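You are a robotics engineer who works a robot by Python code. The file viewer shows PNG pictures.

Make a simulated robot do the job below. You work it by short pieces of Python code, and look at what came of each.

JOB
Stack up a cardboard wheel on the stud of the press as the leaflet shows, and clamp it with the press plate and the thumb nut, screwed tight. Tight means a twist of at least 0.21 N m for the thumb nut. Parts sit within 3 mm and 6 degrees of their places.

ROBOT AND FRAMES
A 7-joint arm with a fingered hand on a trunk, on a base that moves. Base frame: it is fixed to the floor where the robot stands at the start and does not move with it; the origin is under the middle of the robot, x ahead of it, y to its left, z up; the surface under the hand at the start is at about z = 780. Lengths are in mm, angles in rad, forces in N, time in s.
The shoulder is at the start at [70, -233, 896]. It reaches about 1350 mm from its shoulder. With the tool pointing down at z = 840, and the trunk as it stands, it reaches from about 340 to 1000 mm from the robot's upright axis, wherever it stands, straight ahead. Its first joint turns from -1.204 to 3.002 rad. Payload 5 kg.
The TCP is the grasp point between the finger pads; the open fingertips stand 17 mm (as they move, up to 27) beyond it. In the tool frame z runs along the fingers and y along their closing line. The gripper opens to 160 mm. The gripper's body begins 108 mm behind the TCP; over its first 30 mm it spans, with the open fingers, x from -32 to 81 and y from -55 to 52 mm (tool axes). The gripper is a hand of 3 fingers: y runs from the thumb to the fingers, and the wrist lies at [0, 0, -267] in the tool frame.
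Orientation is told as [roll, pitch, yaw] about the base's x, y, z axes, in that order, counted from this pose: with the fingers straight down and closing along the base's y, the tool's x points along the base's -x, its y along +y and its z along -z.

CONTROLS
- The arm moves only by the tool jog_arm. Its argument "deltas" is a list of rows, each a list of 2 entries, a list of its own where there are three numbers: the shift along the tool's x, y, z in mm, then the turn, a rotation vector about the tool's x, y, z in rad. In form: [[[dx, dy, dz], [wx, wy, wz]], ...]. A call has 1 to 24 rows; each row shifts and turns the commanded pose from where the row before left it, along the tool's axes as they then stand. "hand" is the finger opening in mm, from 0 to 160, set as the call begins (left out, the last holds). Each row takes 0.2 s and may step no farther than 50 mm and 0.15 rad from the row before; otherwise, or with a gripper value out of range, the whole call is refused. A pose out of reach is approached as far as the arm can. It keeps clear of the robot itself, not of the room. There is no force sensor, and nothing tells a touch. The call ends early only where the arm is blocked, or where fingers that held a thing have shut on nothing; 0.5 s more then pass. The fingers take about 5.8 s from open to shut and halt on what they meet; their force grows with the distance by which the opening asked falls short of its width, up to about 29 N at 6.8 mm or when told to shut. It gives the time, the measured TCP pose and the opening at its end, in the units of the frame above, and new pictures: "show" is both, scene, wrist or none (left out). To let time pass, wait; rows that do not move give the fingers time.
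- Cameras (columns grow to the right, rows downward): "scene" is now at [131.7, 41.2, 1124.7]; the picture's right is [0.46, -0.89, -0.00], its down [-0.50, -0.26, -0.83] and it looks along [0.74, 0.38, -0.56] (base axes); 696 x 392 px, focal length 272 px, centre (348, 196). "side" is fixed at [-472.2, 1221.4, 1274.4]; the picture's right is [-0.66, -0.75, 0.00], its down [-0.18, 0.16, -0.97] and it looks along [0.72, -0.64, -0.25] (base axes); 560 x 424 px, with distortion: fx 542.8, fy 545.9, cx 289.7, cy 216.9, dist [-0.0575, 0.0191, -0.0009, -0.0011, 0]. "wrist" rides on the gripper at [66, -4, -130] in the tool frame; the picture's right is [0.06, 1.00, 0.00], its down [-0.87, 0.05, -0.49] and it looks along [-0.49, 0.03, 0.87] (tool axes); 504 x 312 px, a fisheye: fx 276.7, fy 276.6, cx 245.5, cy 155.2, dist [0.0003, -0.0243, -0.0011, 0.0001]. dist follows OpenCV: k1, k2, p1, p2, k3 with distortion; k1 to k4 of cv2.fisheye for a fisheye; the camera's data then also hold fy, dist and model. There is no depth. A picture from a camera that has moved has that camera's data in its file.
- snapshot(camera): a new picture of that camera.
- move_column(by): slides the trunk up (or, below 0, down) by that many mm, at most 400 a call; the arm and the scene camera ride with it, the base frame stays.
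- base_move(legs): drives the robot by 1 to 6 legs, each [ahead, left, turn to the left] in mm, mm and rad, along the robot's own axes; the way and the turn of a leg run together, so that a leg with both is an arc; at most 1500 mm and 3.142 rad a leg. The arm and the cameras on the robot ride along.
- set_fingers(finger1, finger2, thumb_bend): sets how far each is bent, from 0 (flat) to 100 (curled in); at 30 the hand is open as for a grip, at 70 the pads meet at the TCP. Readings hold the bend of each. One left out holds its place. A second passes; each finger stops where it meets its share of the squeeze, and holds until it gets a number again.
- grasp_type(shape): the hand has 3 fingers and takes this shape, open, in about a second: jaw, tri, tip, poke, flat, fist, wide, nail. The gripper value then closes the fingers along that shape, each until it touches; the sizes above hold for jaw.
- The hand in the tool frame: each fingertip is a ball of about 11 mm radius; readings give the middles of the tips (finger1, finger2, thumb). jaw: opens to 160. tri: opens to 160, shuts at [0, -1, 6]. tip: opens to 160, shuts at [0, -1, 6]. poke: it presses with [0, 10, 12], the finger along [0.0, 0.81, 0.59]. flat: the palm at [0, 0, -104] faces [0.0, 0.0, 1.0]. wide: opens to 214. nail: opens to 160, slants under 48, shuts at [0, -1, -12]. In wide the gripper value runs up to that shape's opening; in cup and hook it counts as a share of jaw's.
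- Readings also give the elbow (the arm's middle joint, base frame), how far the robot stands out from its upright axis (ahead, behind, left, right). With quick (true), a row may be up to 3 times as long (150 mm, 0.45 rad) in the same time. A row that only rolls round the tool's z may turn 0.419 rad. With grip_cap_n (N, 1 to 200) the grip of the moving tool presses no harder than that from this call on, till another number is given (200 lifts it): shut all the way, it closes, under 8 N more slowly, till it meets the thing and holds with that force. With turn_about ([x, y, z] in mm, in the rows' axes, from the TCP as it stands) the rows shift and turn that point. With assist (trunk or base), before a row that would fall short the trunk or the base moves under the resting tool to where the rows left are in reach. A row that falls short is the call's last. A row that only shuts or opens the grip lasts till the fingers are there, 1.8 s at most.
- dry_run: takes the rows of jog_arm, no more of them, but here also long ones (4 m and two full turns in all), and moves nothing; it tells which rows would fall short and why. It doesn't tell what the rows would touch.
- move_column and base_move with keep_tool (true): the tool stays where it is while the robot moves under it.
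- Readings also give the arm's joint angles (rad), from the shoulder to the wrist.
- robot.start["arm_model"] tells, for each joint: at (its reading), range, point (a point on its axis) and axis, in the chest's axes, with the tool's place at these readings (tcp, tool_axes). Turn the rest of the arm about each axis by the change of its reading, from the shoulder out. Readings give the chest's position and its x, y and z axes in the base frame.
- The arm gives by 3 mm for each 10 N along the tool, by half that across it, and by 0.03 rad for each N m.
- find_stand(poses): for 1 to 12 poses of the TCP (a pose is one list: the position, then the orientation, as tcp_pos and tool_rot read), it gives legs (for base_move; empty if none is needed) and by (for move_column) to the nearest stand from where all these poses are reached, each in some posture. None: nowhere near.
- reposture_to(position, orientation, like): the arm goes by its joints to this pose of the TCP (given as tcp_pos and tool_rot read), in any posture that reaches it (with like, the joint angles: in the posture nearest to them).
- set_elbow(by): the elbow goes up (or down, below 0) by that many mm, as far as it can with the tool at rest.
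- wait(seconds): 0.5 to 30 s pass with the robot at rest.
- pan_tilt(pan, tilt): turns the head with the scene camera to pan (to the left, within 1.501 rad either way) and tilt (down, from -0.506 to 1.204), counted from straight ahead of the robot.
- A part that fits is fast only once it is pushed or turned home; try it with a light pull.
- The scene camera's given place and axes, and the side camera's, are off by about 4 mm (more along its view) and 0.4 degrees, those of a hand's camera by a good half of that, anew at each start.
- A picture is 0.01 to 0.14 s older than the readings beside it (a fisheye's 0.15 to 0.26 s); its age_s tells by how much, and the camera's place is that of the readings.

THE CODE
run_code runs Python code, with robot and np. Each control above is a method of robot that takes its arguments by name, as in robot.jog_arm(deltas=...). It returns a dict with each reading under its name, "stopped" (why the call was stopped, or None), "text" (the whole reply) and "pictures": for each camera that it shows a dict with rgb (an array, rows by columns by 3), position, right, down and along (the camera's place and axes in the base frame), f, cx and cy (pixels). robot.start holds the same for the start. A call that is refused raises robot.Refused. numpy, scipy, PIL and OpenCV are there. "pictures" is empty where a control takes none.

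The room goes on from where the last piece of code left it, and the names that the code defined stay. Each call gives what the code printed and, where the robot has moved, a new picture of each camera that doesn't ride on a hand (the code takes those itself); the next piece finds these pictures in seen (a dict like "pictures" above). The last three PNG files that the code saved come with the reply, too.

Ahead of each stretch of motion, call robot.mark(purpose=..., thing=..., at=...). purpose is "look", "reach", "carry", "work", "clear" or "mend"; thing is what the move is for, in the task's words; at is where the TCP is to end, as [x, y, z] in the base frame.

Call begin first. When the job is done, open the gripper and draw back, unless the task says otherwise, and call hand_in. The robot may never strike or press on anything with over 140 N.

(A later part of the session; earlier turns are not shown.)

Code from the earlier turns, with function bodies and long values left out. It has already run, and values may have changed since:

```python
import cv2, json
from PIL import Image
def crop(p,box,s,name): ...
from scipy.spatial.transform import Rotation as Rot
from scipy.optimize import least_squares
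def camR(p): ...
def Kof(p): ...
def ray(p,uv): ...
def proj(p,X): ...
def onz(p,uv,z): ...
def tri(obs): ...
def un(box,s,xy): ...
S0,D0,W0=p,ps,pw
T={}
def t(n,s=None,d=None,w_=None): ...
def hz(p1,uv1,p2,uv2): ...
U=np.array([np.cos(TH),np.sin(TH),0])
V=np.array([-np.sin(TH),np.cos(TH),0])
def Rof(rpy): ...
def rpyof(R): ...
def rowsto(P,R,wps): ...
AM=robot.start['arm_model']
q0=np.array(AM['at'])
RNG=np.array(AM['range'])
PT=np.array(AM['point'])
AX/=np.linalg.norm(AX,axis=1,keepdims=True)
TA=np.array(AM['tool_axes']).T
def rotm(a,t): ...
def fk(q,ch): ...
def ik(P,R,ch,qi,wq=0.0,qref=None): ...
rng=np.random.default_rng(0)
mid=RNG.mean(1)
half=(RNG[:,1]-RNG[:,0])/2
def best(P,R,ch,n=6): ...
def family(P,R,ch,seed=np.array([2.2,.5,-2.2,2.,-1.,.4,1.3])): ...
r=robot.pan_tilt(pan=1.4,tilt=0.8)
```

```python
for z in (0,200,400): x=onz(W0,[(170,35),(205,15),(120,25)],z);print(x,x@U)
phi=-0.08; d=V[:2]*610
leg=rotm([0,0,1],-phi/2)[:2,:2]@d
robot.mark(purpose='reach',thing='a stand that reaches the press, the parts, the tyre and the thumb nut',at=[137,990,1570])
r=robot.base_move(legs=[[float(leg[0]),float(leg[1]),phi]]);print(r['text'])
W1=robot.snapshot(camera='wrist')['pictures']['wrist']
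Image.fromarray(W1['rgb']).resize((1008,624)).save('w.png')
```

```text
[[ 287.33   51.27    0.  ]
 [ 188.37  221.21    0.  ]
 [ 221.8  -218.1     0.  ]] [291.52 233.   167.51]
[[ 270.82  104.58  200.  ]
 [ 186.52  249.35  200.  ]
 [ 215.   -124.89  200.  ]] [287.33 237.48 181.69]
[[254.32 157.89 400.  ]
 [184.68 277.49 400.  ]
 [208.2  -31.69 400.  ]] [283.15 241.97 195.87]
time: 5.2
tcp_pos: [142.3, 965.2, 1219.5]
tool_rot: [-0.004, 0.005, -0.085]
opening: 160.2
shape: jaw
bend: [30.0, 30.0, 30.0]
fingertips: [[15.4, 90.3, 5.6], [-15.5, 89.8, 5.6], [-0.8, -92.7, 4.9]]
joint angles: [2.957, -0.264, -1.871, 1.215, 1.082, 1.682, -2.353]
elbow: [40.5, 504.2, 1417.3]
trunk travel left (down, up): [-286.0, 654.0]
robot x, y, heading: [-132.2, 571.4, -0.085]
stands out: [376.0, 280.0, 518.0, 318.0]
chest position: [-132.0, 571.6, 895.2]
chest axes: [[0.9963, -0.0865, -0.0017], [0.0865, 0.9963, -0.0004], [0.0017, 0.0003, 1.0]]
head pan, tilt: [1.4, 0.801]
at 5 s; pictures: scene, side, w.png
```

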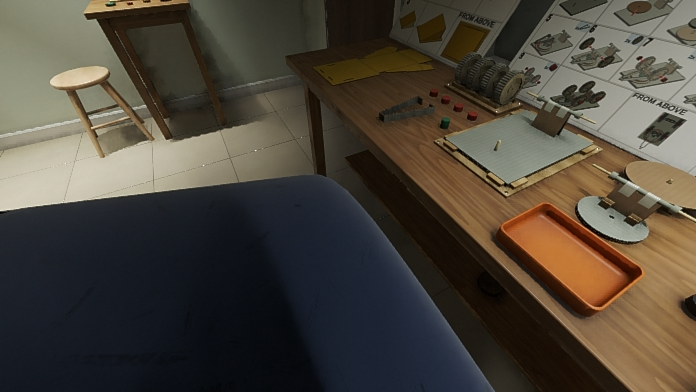

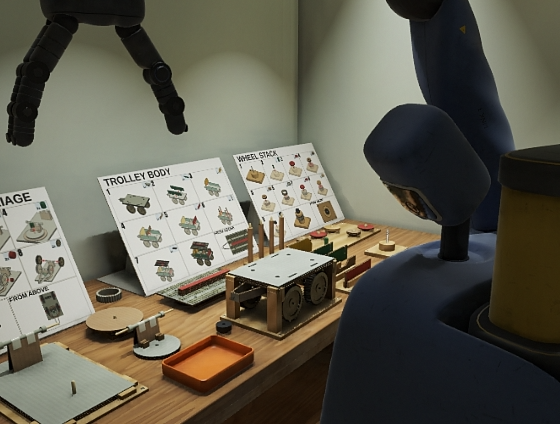

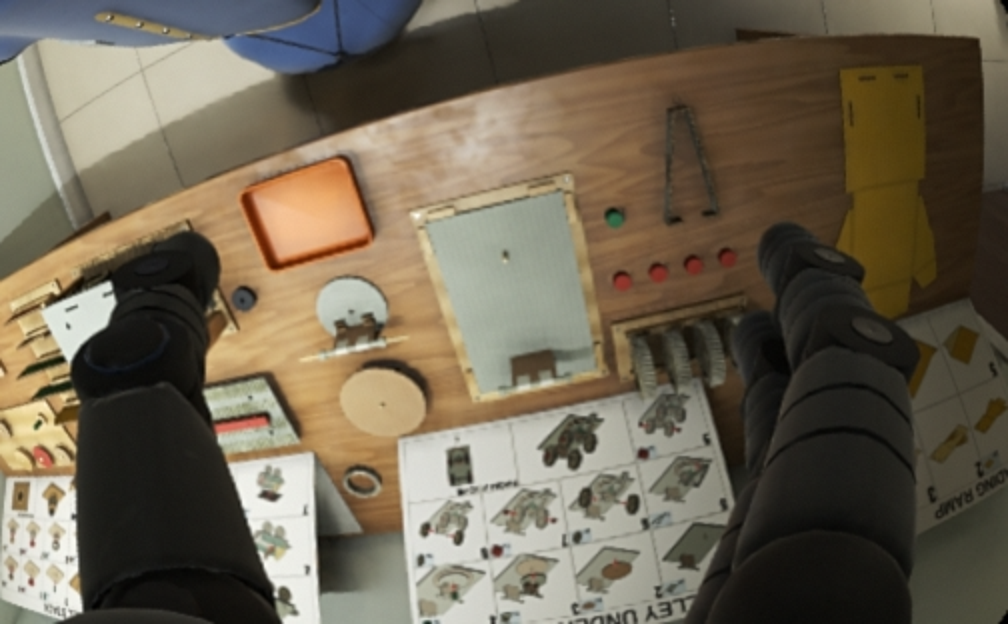

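```python
S2=r['pictures']['scene']
robot.mark(purpose='look',thing='the press, the tyre and the thumb nut',at=[142,965,1220])
r=robot.pan_tilt(pan=-0.3,tilt=0.72);S3=r['pictures']['scene']
robot.mark(purpose='reach',thing='the green sleeve (trunk up to working height)',at=[142,965,1560])
r=robot.move_column(by=340);print(r['text'])
S4=robot.snapshot(camera='scene')['pictures']['scene']
W2=robot.snapshot(camera='wrist')['pictures']['wrist']
crop(S3,(0,0,696,392),2,'a.png');crop(S4,(0,0,696,392),2,'b.png')
```

```text
time: 11.9
tcp_pos: [142.1, 963.4, 1560.2]
tool_rot: [-0.002, 0.005, -0.085]
opening: 160.2
shape: jaw
bend: [30.0, 30.0, 30.0]
fingertips: [[15.4, 90.3, 5.6], [-15.5, 89.8, 5.6], [-0.8, -92.7, 4.9]]
joint angles: [2.958, -0.262, -1.871, 1.215, 1.082, 1.682, -2.353]
elbow: [38.5, 503.8, 1757.4]
trunk travel left (down, up): [-626.0, 314.0]
robot x, y, heading: [-132.1, 571.0, -0.085]
stands out: [377.0, 280.0, 518.0, 318.0]
chest position: [-130.9, 571.6, 1235.2]
chest axes: [[0.9962, -0.0865, -0.0019], [0.0865, 0.9962, -0.0002], [0.0019, 0.0, 1.0]]
head pan, tilt: [-0.3, 0.721]
at 12 s; pictures: scene, side, a.png, b.png
```

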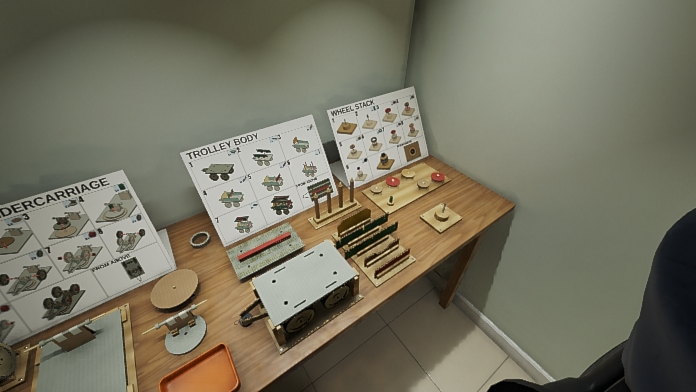

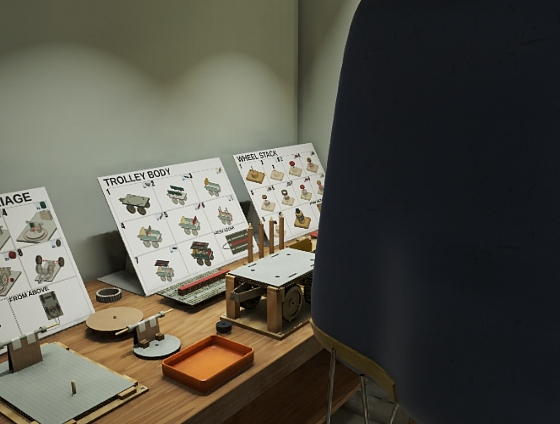

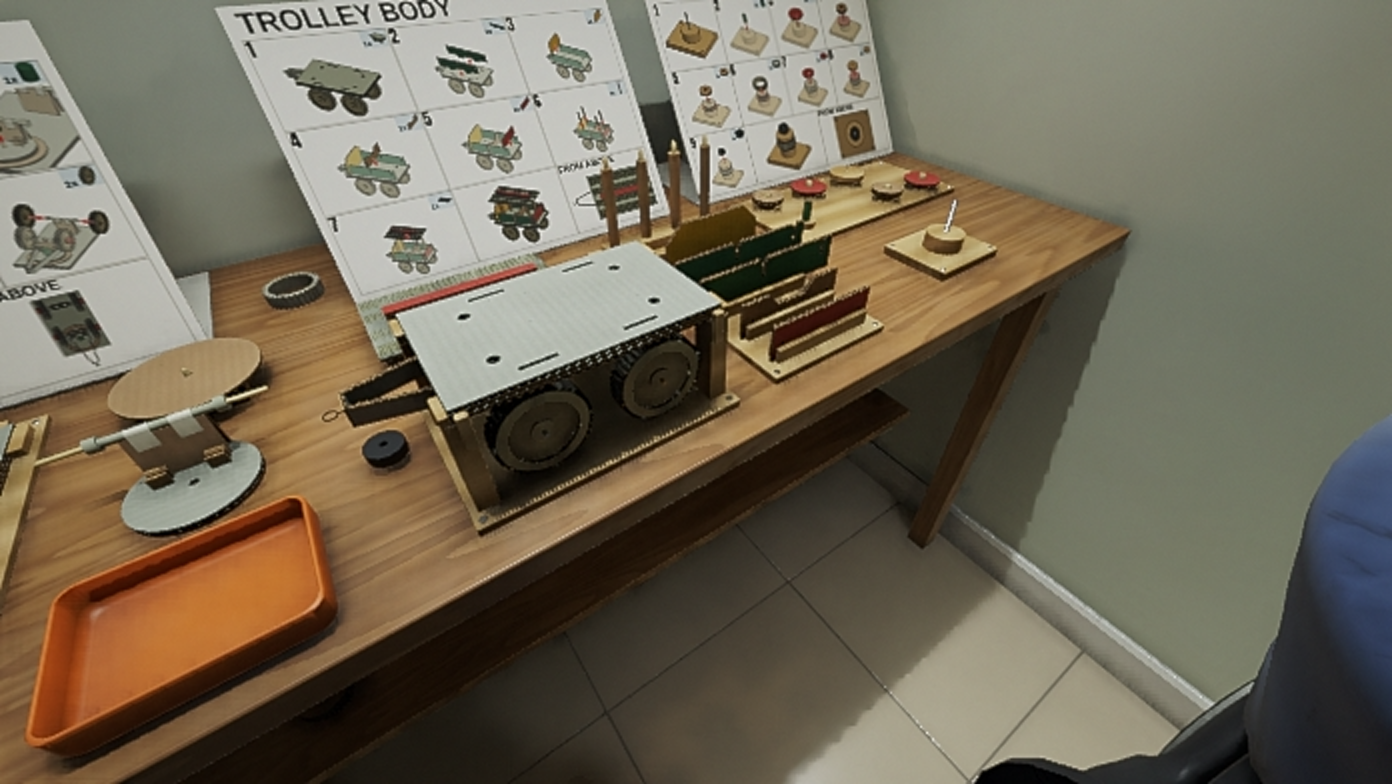

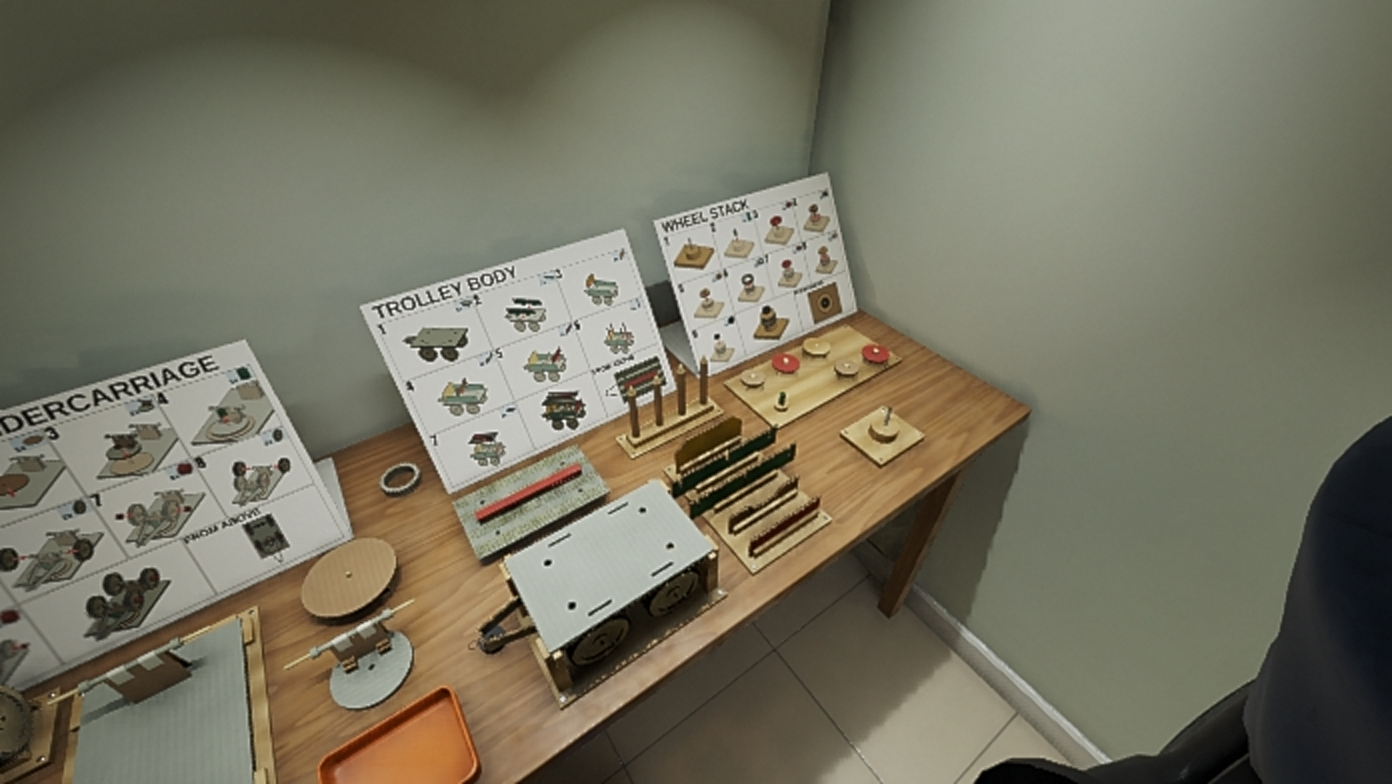

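```python
z0=np.array((0,0))
h=lambda x,y:un(z0,2,(x,y))
uv_=lambda X:np.array([np.array(X)@U,np.array(X)@V,np.array(X)[...,2]]).T
xyz=lambda u,v,z:u*U+v*V+np.array([0,0,z])
for n in ['studtop','sleevetop','redB peg','press c1']: print(n,proj(S3,T[n][0])*2+.5,proj(S4,T[n][0])*2+.5)
print('wall',uv_(onz(S3,[h(945,528),h(1180,710)],0)))
for n,a,b in [('stud',(954,201),(890,407)),('post1',(705,137),(703,358)),('post4',(606,160),(631,392)),('green1',(803,223),(776,428)),('green2',(832,235),(796,443)),('nut',(384,444),(492,640)),('tyre',(292,284),(399,476)),('loop',(323,417),(469,646)),('bartip',(340,394),(479,631)),('leafB bl',(355,303),(449,494)),('leafB tl',(216,8),(360,305)),('leafU br',(207,340),(353,538)),('leafU tr',(28,20),(246,340)),('deck c1',(452,411),(553,651)),('deck c2',(396,316),(504,556)),('axle end',(267,388),(413,600))]:
    X,e=tri([(S3,h(*a)),(S4,h(*b))]);print(n,X,uv_(X),e)
def chest(r): return [*r['chest position'],r['robot x, y, heading'][2]]
ch=chest(r)
YAW=-0.56
F=family(np.array([560.,110,1040]),Rof([0,0,YAW]),ch)
for m,q,e in F: print(round(m,2),q,uv_(e))
qa=np.array(r['joint angles']);qb=max(F,key=lambda a:a[0])[1]
for s in np.linspace(0,1,9):
    p_,r_,pts=fk(qa+(qb-qa)*s,ch);print(uv_(p_),r_[:,2],uv_(pts[3]))
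```

```text
studtop [956.34 200.86] [889.5  409.09]
sleevetop [808.44 201.05] [781.75 393.87]
redB peg [924.16 172.59] [875.7  350.81]
press c1 [944.61 273.73] [879.97 465.63]
wall [[ 399.82 -410.56    0.  ]
 [-100.21 -427.94    0.  ]]
stud [477.65   1.14 851.91] [ 465.85 -105.53  851.91] [array([0.49, 0.08]), array([-0.35, -0.1 ])]
post1 [642.87 260.49 908.74] [684.8  110.39 908.74] [array([0.06, 0.  ]), array([-0.04, -0.  ])]
post4 [605.5  394.11 909.6 ] [678.2  248.98 909.6 ] [array([ 0.12, -0.01]), array([-0.08,  0.01])]
green1 [513.61 188.87 840.78] [542.82  69.44 840.78] [array([0.25, 0.02]), array([-0.18, -0.03])]
green2 [472.49 176.07 841.59] [499.87  66.15 841.59] [array([0.12, 0.01]), array([-0.09, -0.02])]
nut [358.04 650.65 802.54] [494.26 554.29 802.54] [array([-0.02,  0.01]), array([ 0.01, -0.01])]
tyre [680.86 757.36 793.64] [832.75 586.25 793.64] [array([ 0.05, -0.01]), array([-0.03,  0.02])]
loop [324.78 663.37 866.72] [464.68 574.12 866.72] [array([ 0.62, -0.28]), array([-0.33,  0.25])]
bartip [331.86 650.02 876.52] [468.61 559.53 876.52] [array([ 0.66, -0.27]), array([-0.36,  0.25])]
leafB bl [619.15 689.42 788.5 ] [757.44 533.8  788.5 ] [array([ 0.56, -0.17]), array([-0.38,  0.18])]
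leafB tl [ 773.    725.21 1043.32] [ 915.4   534.34 1043.32] [array([ 0.6 , -0.04]), array([-0.38,  0.11])]
leafU br [578.69 815.01 799.24] [746.04 665.25 799.24] [array([ 0.43, -0.16]), array([-0.26,  0.17])]
leafU tr [ 735.76  855.23 1043.77] [ 908.12  669.39 1043.77] [array([ 0.76, -0.06]), array([-0.43,  0.16])]
deck c1 [276.99 580.66 884.8 ] [399.63 504.17 884.8 ] [array([ 1.15, -0.41]), array([-0.64,  0.36])]
deck c2 [412.13 614.27 879.73] [538.86 506.76 879.73] [array([ 1.43, -0.43]), array([-0.86,  0.44])]
axle end [429.62 729.09 828.35] [581.55 614.78 828.35] [array([-0.06,  0.02]), array([ 0.03, -0.02])]
0.02 [ 2.44  0.75 -2.55  1.86 -1.11  0.48  1.39] [ 164.38  -99.13 1539.27]
0.12 [ 2.39  0.8  -2.45  1.85 -1.2   0.45  1.37] [ 162.31 -116.42 1513.64]
0.19 [ 2.33  0.84 -2.35  1.84 -1.28  0.42  1.35] [ 161.61 -130.79 1488.81]
0.11 [ 2.27  0.87 -2.25  1.83 -1.35  0.38  1.33] [ 162.   -142.67 1464.89]
0.05 [ 2.21  0.9  -2.15  1.83 -1.42  0.35  1.32] [ 163.28 -152.44 1441.87]
[ 351.57  909.56 1561.77] [ 0.  0. -1.] [ 151.19  481.93 1758.19]
[ 406.91  867.22 1591.83] [-0.16  0.19 -0.97] [ 173.63  395.34 1766.69]
[ 492.67  807.24 1606.38] [-0.21  0.41 -0.89] [ 193.86  307.21 1760.76]
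[ 596.01  716.16 1591.77] [-0.14  0.58 -0.8 ] [ 209.64  219.86 1740.87]
[ 693.37  589.64 1536.49] [ 0.01  0.66 -0.75] [ 218.91  135.55 1708.13]
[ 756.55  434.93 1437.94] [ 0.16  0.61 -0.78] [ 219.89   56.44 1664.2 ]
[ 761.58  268.92 1306.55] [ 0.23  0.46 -0.86] [ 211.19  -15.46 1611.26]
[ 697.37  112.25 1164.65] [ 0.18  0.24 -0.95] [ 191.89  -78.38 1551.86]
[ 570.42  -17.8  1040.  ] [-0.  0. -1.] [ 161.61 -130.79 1488.81]
at 12 s; pictures: none, as the robot has not moved
```

```python
robot.mark(purpose='reach',thing='the green sleeve',at=[530,100,1030])
r=robot.reposture_to(position=[530,100,1030],orientation=[0,0,YAW],like=[2.3,0.85,-2.35,1.9,-1.28,0.38,1.35]);print(r['text'])
LOG=[]
def snap(r_,name='w.png',s=2.5):
    p_=robot.snapshot(camera='wrist')['pictures']['wrist'];p_['P']=np.array(r_['tcp_pos'],float);p_['R']=Rof(r_['tool_rot']);p_['r']={k:v for k,v in r_.items() if k!='pictures'}
    LOG.append(p_);print('pic',len(LOG)-1)
    if name: crop(p_,(0,0,504,312),s,name)
    return p_
a=snap(r)
```

```text
time: 19.8
tcp_pos: [530.1, 100.5, 1030.4]
tool_rot: [0.0, 0.0, -0.559]
opening: 160.2
shape: jaw
bend: [30.0, 30.0, 30.0]
fingertips: [[15.4, 90.3, 5.6], [-15.5, 89.8, 5.6], [-0.8, -92.7, 4.9]]
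joint angles: [2.344, 0.895, -2.332, 1.922, -1.309, 0.379, 1.37]
elbow: [158.5, -111.5, 1475.7]
trunk travel left (down, up): [-626.0, 314.0]
robot x, y, heading: [-132.1, 571.0, -0.085]
stands out: [773.0, 280.0, 280.0, 763.0]
chest position: [-130.1, 564.9, 1235.5]
chest axes: [[0.9962, -0.0865, -0.0038], [0.0865, 0.9962, 0.0049], [0.0034, -0.0052, 1.0]]
head pan, tilt: [-0.3, 0.721]
pic 0
at 20 s; pictures: scene, side, w.png
```

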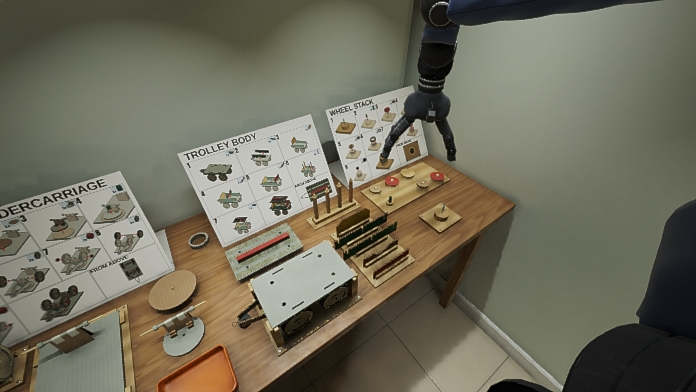

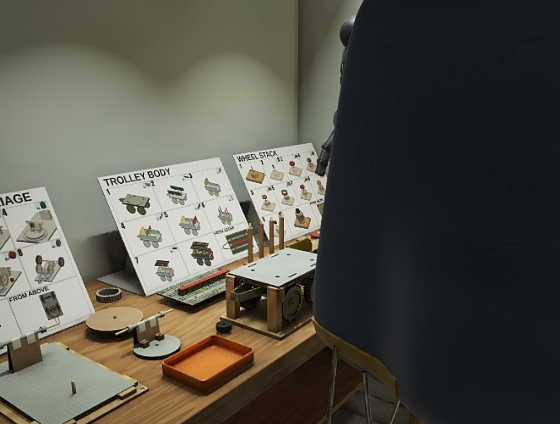

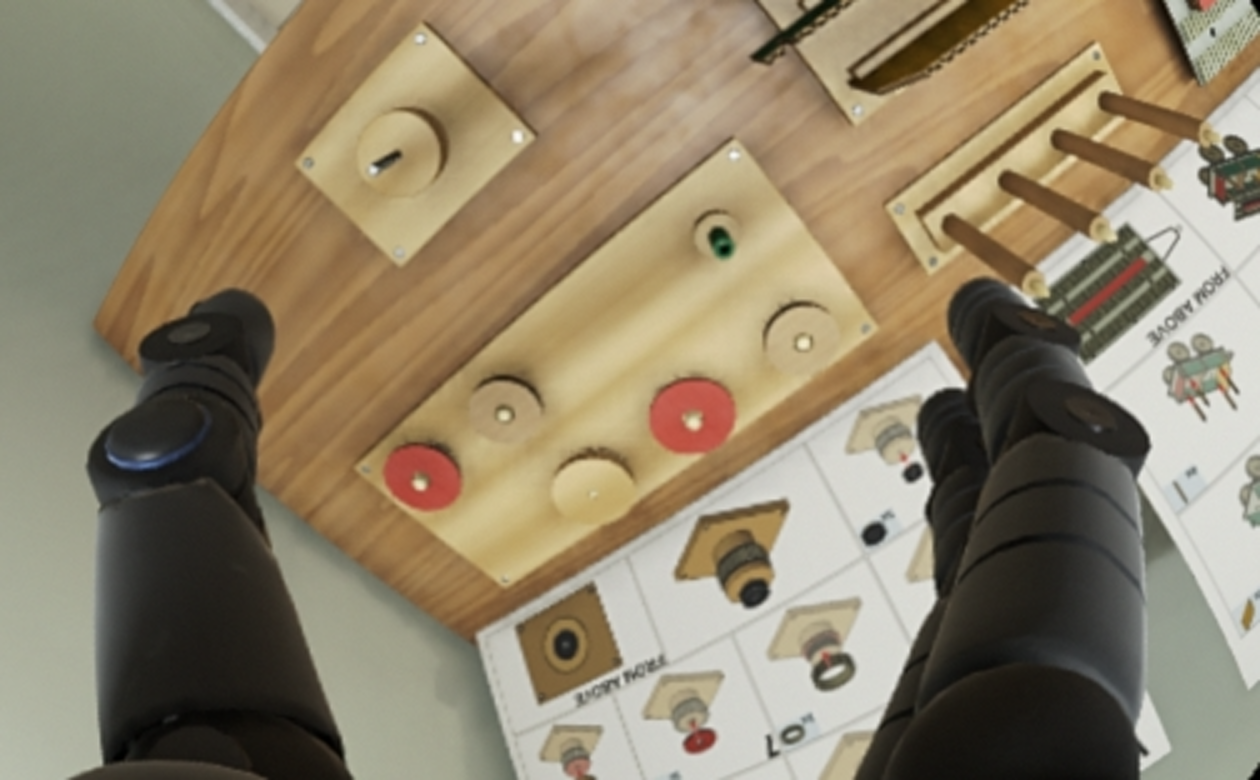

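```python
from scipy.spatial.transform import Slerp
Pc=np.array([530.,100,1030]);Rc=Rof([0,0,YAW])
def plan(wps,step=40,rstep=0.13,blend=40,nmin=1):
    # rounded polyline through waypoints, eased at both ends
    Ps=[Pc]+[np.array(w_[0],float) for w_ in wps];Rs=[Rc]
    for w_ in wps: Rs.append(Rs[-1] if w_[1] is None else w_[1])
    cost=[max(np.linalg.norm(Ps[i+1]-Ps[i])/step,Rot.from_matrix(Rs[i].T@Rs[i+1]).magnitude()/rstep,1e-4) for i in range(len(wps))]
    s=np.r_[0,np.cumsum(cost)];sl=Slerp(s,Rot.from_matrix(np.array(Rs)));Ps=np.array(Ps)
    lin=lambda t:np.array([np.interp(t,s,Ps[:,k]) for k in range(3)])
    def pos(t):
        for i in range(1,len(s)-1):
            b=min(blend/step,cost[i-1]/2,cost[i]/2)
            if abs(t-s[i])<b:
                a_=(t-s[i]+b)/(2*b);return (1-a_)**2*lin(s[i]-b)+2*a_*(1-a_)*Ps[i]+a_**2*lin(s[i]+b)
        return lin(t)
    n=nmin
    while True:
        v=np.minimum(1,np.minimum(np.arange(1,n+1),np.arange(n,0,-1))/2.5)
        if v.sum()>=s[-1]:break
        n+=1
    ts=np.minimum(np.cumsum(v)/v.sum()*s[-1],s[-1])
    return [(pos(t),sl(t).as_matrix()) for t in ts]
def brief(r_):
    print('t',r_['time'],'stop',r_['stopped'],'tcp',r_['tcp_pos'],r_['tool_rot'],'err',np.array(r_['tcp_pos'])-Pc,'open',r_['opening'],r_['bend'],r_['fingertips'],'q',r_['joint angles'],'elbow v',round(np.array(r_['elbow'])@V))
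    ex={k:v for k,v in r_.items() if k not in robot.start}
    if ex:print(ex)
def run(poses,hand=None,**kw):
    global Pc,Rc,r
    for i in range(0,len(poses),24):
        seg=poses[i:i+24];a_=dict(kw)
        if hand is not None and i==0:a_['hand']=hand
        r=robot.jog_arm(deltas=rowsto(Pc,Rc,seg),**a_);Pc,Rc=np.array(seg[-1][0],float),seg[-1][1]
        if r['stopped'] or np.linalg.norm(np.array(r['tcp_pos'])-Pc)>8: print(r['text']);raise RuntimeError('short')
    brief(r);return r
def go(wps,hand=None,step=40,rstep=.13,blend=40,nmin=1,**kw): return run(plan(wps,step,rstep,blend,nmin),hand,**kw)
def dry(wps): print(robot.dry_run(deltas=rowsto(Pc,Rc,[(a_,Rc if b_ is None else b_) for a_,b_ in wps]))['text'])
g=lambda x,y:un(z0,2.5,(x,y))
print(onz(LOG[0],g(723,249),827),onz(LOG[0],g(374,169),855),onz(LOG[0],g(398,153),817))
dry([([590,130,900],None),([590,130,820],None),([469,8,900],None),([469,8,830],None),([647,-105,810],None)])
robot.mark(purpose='reach',thing='the green sleeve',at=[585,127,900])
go([([585,127,900],None)],hand=60,step=25,nmin=10)
a=snap(r)
```

```text
[593.48 128.51 827.  ] [469.84   7.05 855.  ] [469.5   7.5 817. ]
every row is in reach
fingertips at the last pose, as now bent (base frame): [[682.0, -21.0, 804.0], [708.0, -37.0, 804.0], [598.0, -183.0, 805.0]]
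t 22.3 stop None tcp [584.0, 128.7, 901.6] [-0.002, 0.0, -0.559] err [-1.   1.7  1.6] open 57.5 [56.0, 56.0, 56.0] [[15.1, 38.3, 5.6], [-15.3, 39.1, 6.1], [0.0, -41.9, 4.8]] q [2.077, 0.827, -2.269, 1.82, -1.19, 0.243, 1.396] elbow v -141
{"joints allow a turn about the tool's z of": [1.571, -4.363]}
pic 1
at 22 s; pictures: scene, side, w.png
```

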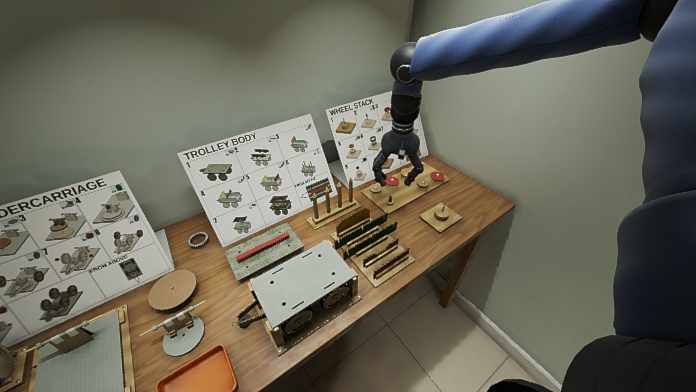

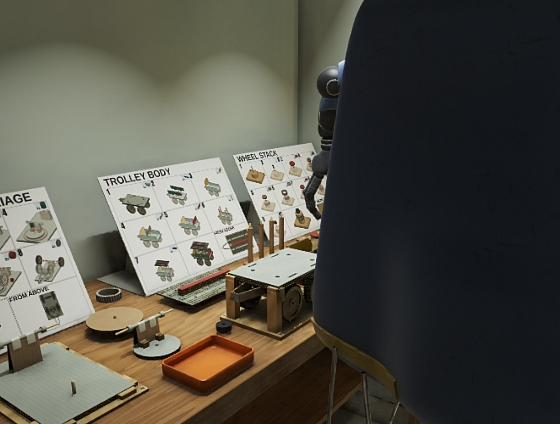

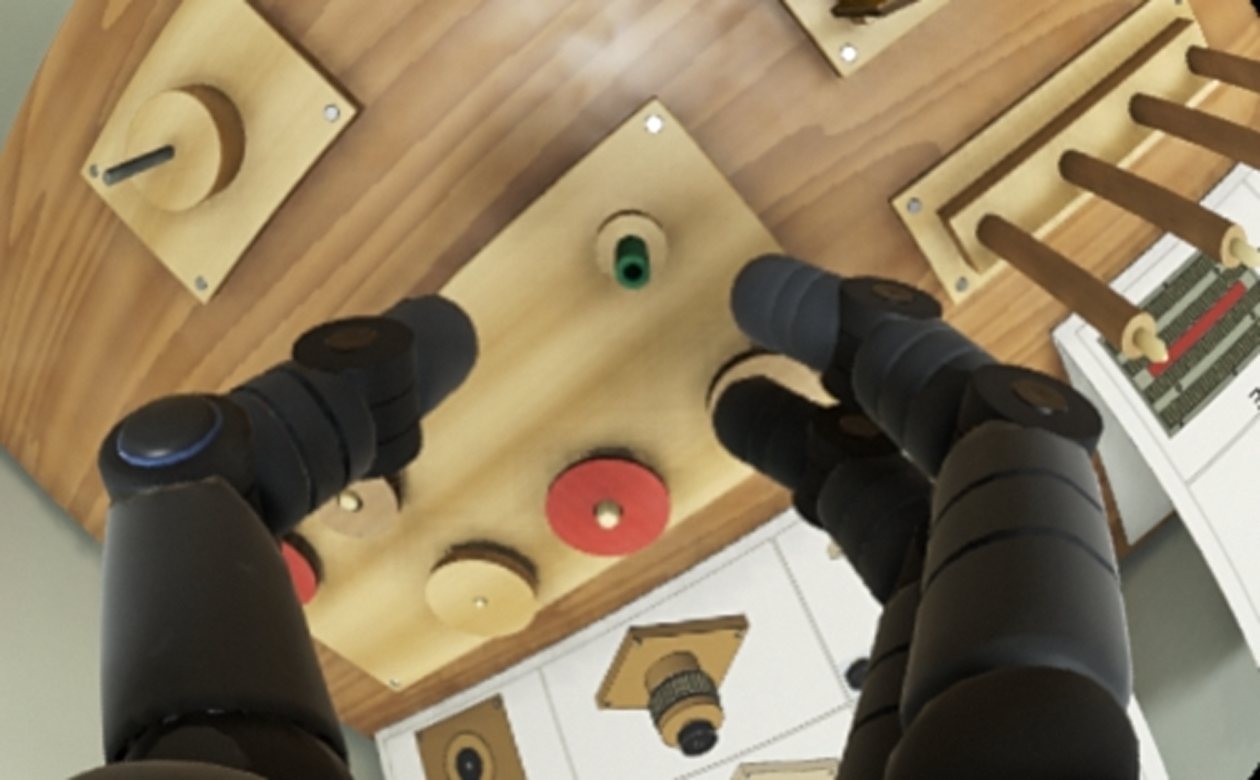

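```python
np.set_printoptions(precision=3)
for p_,P_,R_ in [(W0,robot.start['tcp_pos'],Rof(robot.start['tool_rot'])),(W1,[142.3, 965.2, 1219.5],Rof([-0.004, 0.005, -0.085])),(W2,[142.1, 963.4, 1560.2],Rof([-0.002, 0.005, -0.085]))]+[(l,l['P'],l['R']) for l in LOG]:
    print(R_.T@(p_['position']-P_),Rot.from_matrix(R_.T@camR(p_)).as_rotvec())
for k in range(3):
    s_=robot.snapshot(camera='wrist');p_=s_['pictures']['wrist'];print(s_.keys(),p_['position'],p_['along'],np.abs(p_['rgb'].astype(float)-LOG[1]['rgb']).mean())
def tiles(items,name,half=20,s=10,cols=3,gamma=1):
    ims=[]
    for p_,c in items:
        c=np.round(c).astype(int);im=cv2.copyMakeBorder(p_['rgb'],half,half,half,half,cv2.BORDER_CONSTANT)[c[1]:c[1]+2*half,c[0]:c[0]+2*half]
        im=(255*(cv2.resize(im,None,fx=s,fy=s,interpolation=cv2.INTER_CUBIC)/255.)**gamma).astype(np.uint8)
        cv2.putText(im,f'{c[0]-half},{c[1]-half}',(3,14),0,.5,(0,255,255),1);ims.append(im)
    while len(ims)%cols:ims.append(ims[0]*0)
    Image.fromarray(np.vstack([np.hstack(ims[i:i+cols]) for i in range(0,len(ims),cols)])).save(name)
tiles([(LOG[0],g(720,240)),(LOG[1],g(632,255)),(LOG[0],g(395,155)),(LOG[1],g(145,160))],'a.png',half=22,s=12,cols=2,gamma=.7)
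```

```text
[  64.625   -5.364 -129.835] [-0.411 -0.386  1.472]
[  65.859   -4.37  -129.956] [-0.416 -0.387  1.474]
[  65.055   -4.039 -128.469] [-0.414 -0.388  1.474]
[  64.626   -3.98  -130.5  ] [-0.411 -0.388  1.474]
[  66.545   -4.374 -128.092] [-0.413 -0.387  1.474]
dict_keys(['stopped', 'text', 'taken', 'pictures']) [ 525.4  160.5 1029.7] [ 0.432 -0.235 -0.871] 11.788470017636683
dict_keys(['stopped', 'text', 'taken', 'pictures']) [ 525.4  160.5 1029.7] [ 0.432 -0.235 -0.871] 15.948800620675621
dict_keys(['stopped', 'text', 'taken', 'pictures']) [ 525.4  160.5 1029.7] [ 0.432 -0.235 -0.871] 12.059303350970017
at 22 s; pictures: a.png
```

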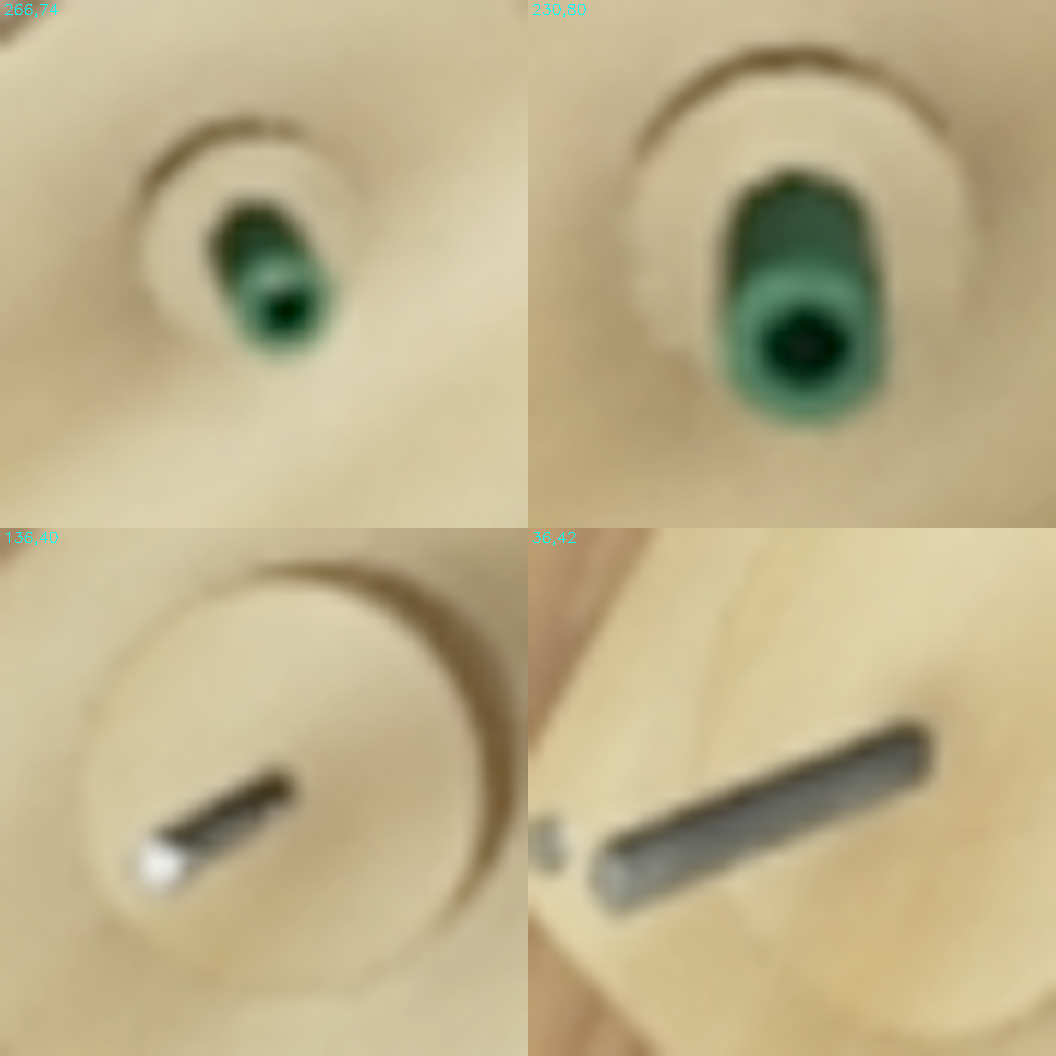

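```python
robot.mark(purpose='reach',thing='the green sleeve',at=[592,129,828])
r=robot.grasp_type(shape='tip');brief(r)
a=snap(r)
```

```text
t 23.2 stop None tcp [584.0, 128.8, 901.4] [0.0, 0.0, -0.559] err [-1.   1.8  1.4] open 158.5 [31.0, 31.0, 31.0] [[15.6, 86.8, 6.5], [-14.9, 87.3, 7.4], [0.6, -91.5, 5.6]] q [2.077, 0.829, -2.269, 1.82, -1.19, 0.241, 1.396] elbow v -143
pic 2
at 23 s; pictures: scene, side, w.png
```

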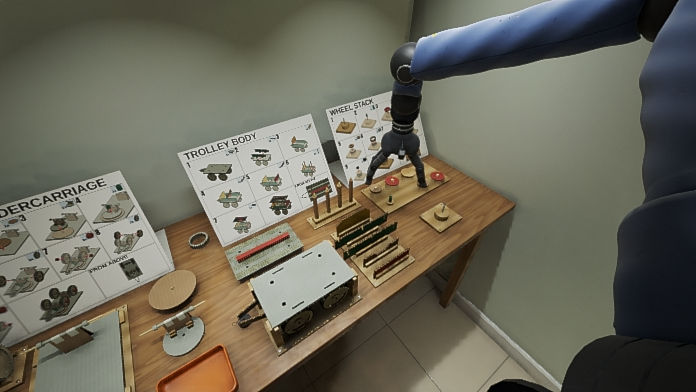

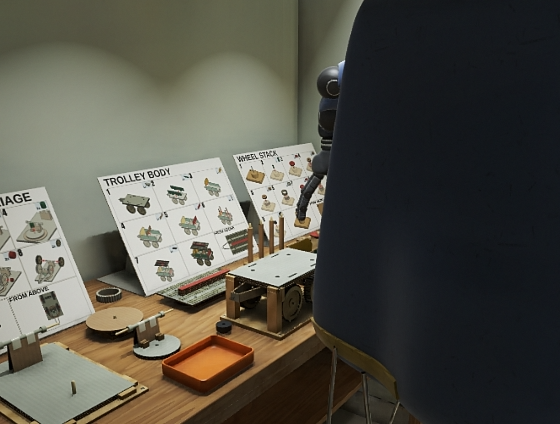

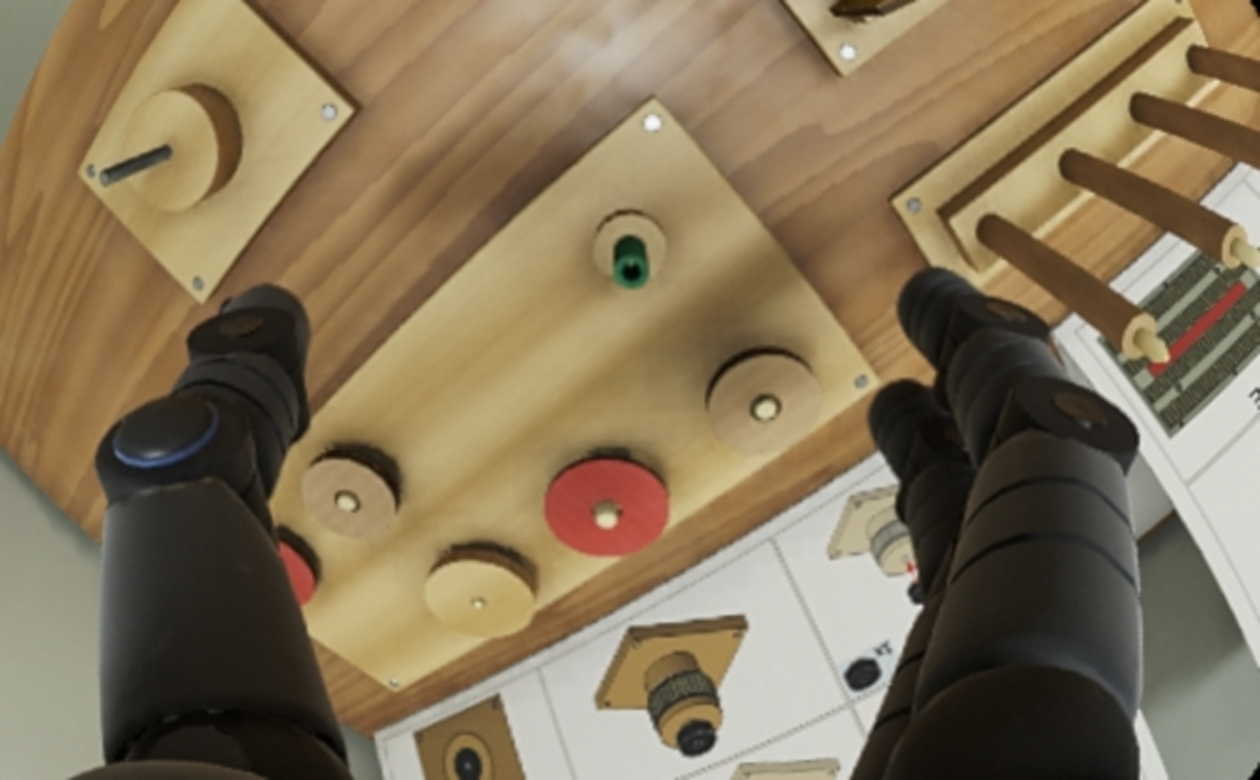

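```python
a=snap(r,name=None)
from scipy.ndimage import map_coordinates, gaussian_filter1d
def lab(p_):
    if 'lab' not in p_: p_['lab']=cv2.cvtColor(p_['rgb'].astype(np.float32)/255,cv2.COLOR_RGB2Lab)
    return p_['lab']
def screw(p_,c,rad):
    # screws are grey/white on yellow wood: centroid of missing yellowness
    im=p_['rgb'].astype(float);y=(im[...,0]+im[...,1])/2-im[...,2];c=np.array(c,float)
    yy,xx=np.mgrid[:312,:504]
    for it in range(8):
        d=np.hypot(xx-c[0],yy-c[1]);bg=np.median(y[(d>rad+1.5)&(d<rad+3)]);m=np.clip(rad+2-d,0,1)
        wgt=np.clip(bg-y,0,None)*m;wgt=np.clip(wgt-.25*wgt.max(),0,None);c=np.array([(wgt*xx).sum(),(wgt*yy).sum()])/wgt.sum()
    return c
OBS={}
pts0=dict(p1=(420,39),p2=(517,136),p3=(399,253),p4=(308,162),b1=(735,155),b2=(866,329),b3=(504,580),b4=(366,469),r1=(899,208),r2=(932,260),r3=(1095,56),k1=(857,111))
XW={n:onz(LOG[0],g(*c),795) for n,c in pts0.items()}
def addscrews(i,names,show='a.png',cam=None):
    it=[]
    for n in names:
        c_=cam or LOG[i]
        rad=3.*277/np.linalg.norm(XW[n]-c_['position']);c=screw(LOG[i],proj(c_,XW[n]),rad+1.5);c=screw(LOG[i],c,rad);OBS[(i,n)]=c;it.append((LOG[i],c))
    return it
it=addscrews(0,pts0)+addscrews(3,['p2','p3','b1','b2','b3','r1','r2','k1'])+addscrews(1,['p2','p3','b1','b3','r1','r2','k1'])
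for n in ['p2','p3','b1','b3','r1','r2','k1']: print(n,OBS[(3,n)]-OBS[(1,n)],tri([(LOG[0],OBS[(0,n)]),(LOG[3],OBS[(3,n)])]))
tiles(it,'a.png',half=10,s=8,cols=7)
```

```text
pic 3
p2 [-1.056 -0.195] (array([495.873,  60.307, 791.195]), [array([ 0.08, -0.41]), array([-0.1 ,  0.61])])
p3 [-1.155 -0.001] (array([517.37 , -34.606, 789.287]), [array([-0.07, -0.63]), array([0.11, 0.86])])
b1 [-0.681 -0.284] (array([557.502, 156.502, 800.894]), [array([ 0.14, -0.34]), array([-0.21,  0.56])])
b3 [-0.368  0.047] (array([ 767.071, -125.813,  783.165]), [array([-0.32, -0.33]), array([0.4 , 0.42])])
r1 [-0.086 -0.263] (array([649.123, 245.572, 743.897]), [array([-0.16, -0.61]), array([0.23, 0.88])])
r2 [-7.823 -0.614] (array([755.723, 285.512, 631.597]), [array([-1.68,  0.74]), array([ 2.18, -0.95])])
k1 [-0.149 -0.52 ] (array([563.134, 226.771, 803.979]), [array([-0.45,  0.04]), array([ 0.72, -0.08])])
at 23 s; pictures: a.png
```

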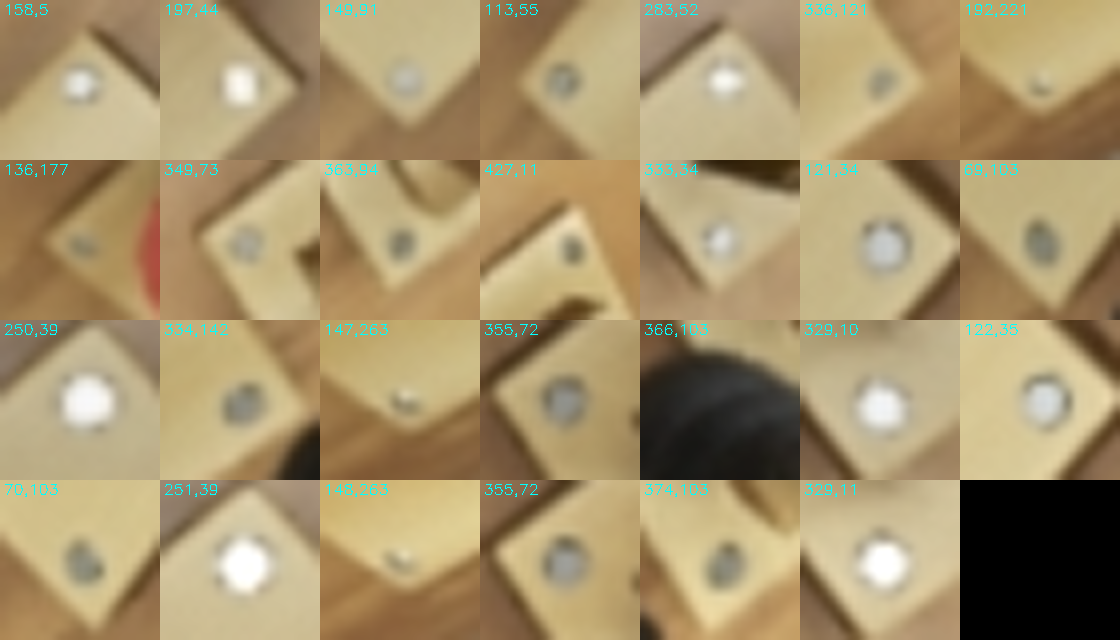

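```python
del OBS[(3,'r2')]
for k in range(5):
    p_=robot.snapshot(camera='wrist')['pictures']['wrist']
    print(p_['position'],p_['age_s'],p_['rgb'].mean().round(1),[screw(p_,OBS[(3,n)],3.3)-OBS[(3,n)] for n in ['p2','b1','r1']])
print([ (l['position'],l['age_s']) for l in LOG])
crop(LOG[3],(0,0,504,312),2,'a.png');crop(p_,(0,0,504,312),2,'b.png')
```

```text
[ 525.3  160.4 1029.5] 0.234 121.2 [array([ 0.027, -0.002]), array([0.017, 0.048]), array([0.005, 0.038])]
[ 525.3  160.4 1029.5] 0.234 115.7 [array([0.015, 0.002]), array([0.024, 0.002]), array([-0.   ,  0.055])]
[ 525.3  160.4 1029.5] 0.234 112.1 [array([-0.024,  0.016]), array([0.016, 0.027]), array([0.018, 0.072])]
[ 525.3  160.4 1029.5] 0.234 112.9 [array([ 0.009, -0.038]), array([0.021, 0.026]), array([0.01 , 0.044])]
[ 525.3  160.4 1029.5] 0.234 117.4 [array([-0.015, -0.033]), array([0.011, 0.044]), array([0.017, 0.062])]
[(array([ 473.2,  131.4, 1160.9]), 0.229), (array([ 525.4,  160.5, 1029.7]), 0.232), (array([ 525.3,  160.4, 1029.5]), 0.234), (array([ 525.3,  160.4, 1029.5]), 0.234)]
at 23 s; pictures: a.png, b.png
```

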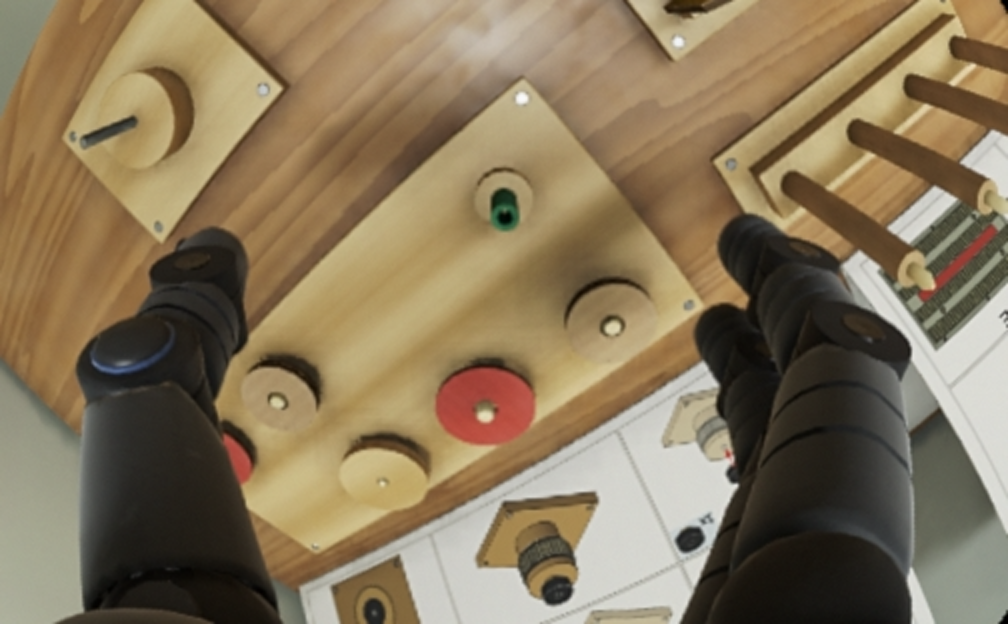

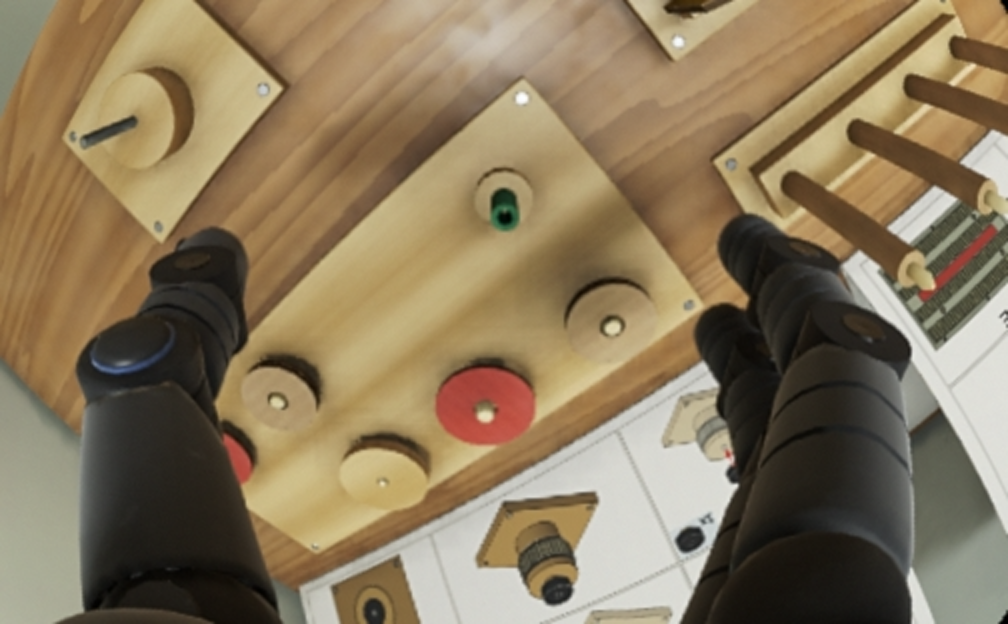

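```python
print(onz(LOG[3],g(630,269),826))
robot.mark(purpose='reach',thing='the green sleeve',at=[593,129,855])
go([([593,129,855],None)],hand=30,nmin=18)
a=snap(r)
```

```text
[591.111 130.092 826.   ]
t 26.9 stop None tcp [591.5, 130.0, 855.8] [0.0, 0.0, -0.559] err [-1.5  1.   0.8] open 29.6 [62.0, 63.0, 63.0] [[14.3, 25.1, 6.1], [-15.1, 24.9, 5.9], [-0.1, -26.4, 5.4]] q [1.967, 0.836, -2.208, 1.787, -1.19, 0.178, 1.377] elbow v -150
{"joints allow a turn about the tool's z of": [1.571, -4.363]}
pic 4
at 27 s; pictures: scene, side, w.png
```

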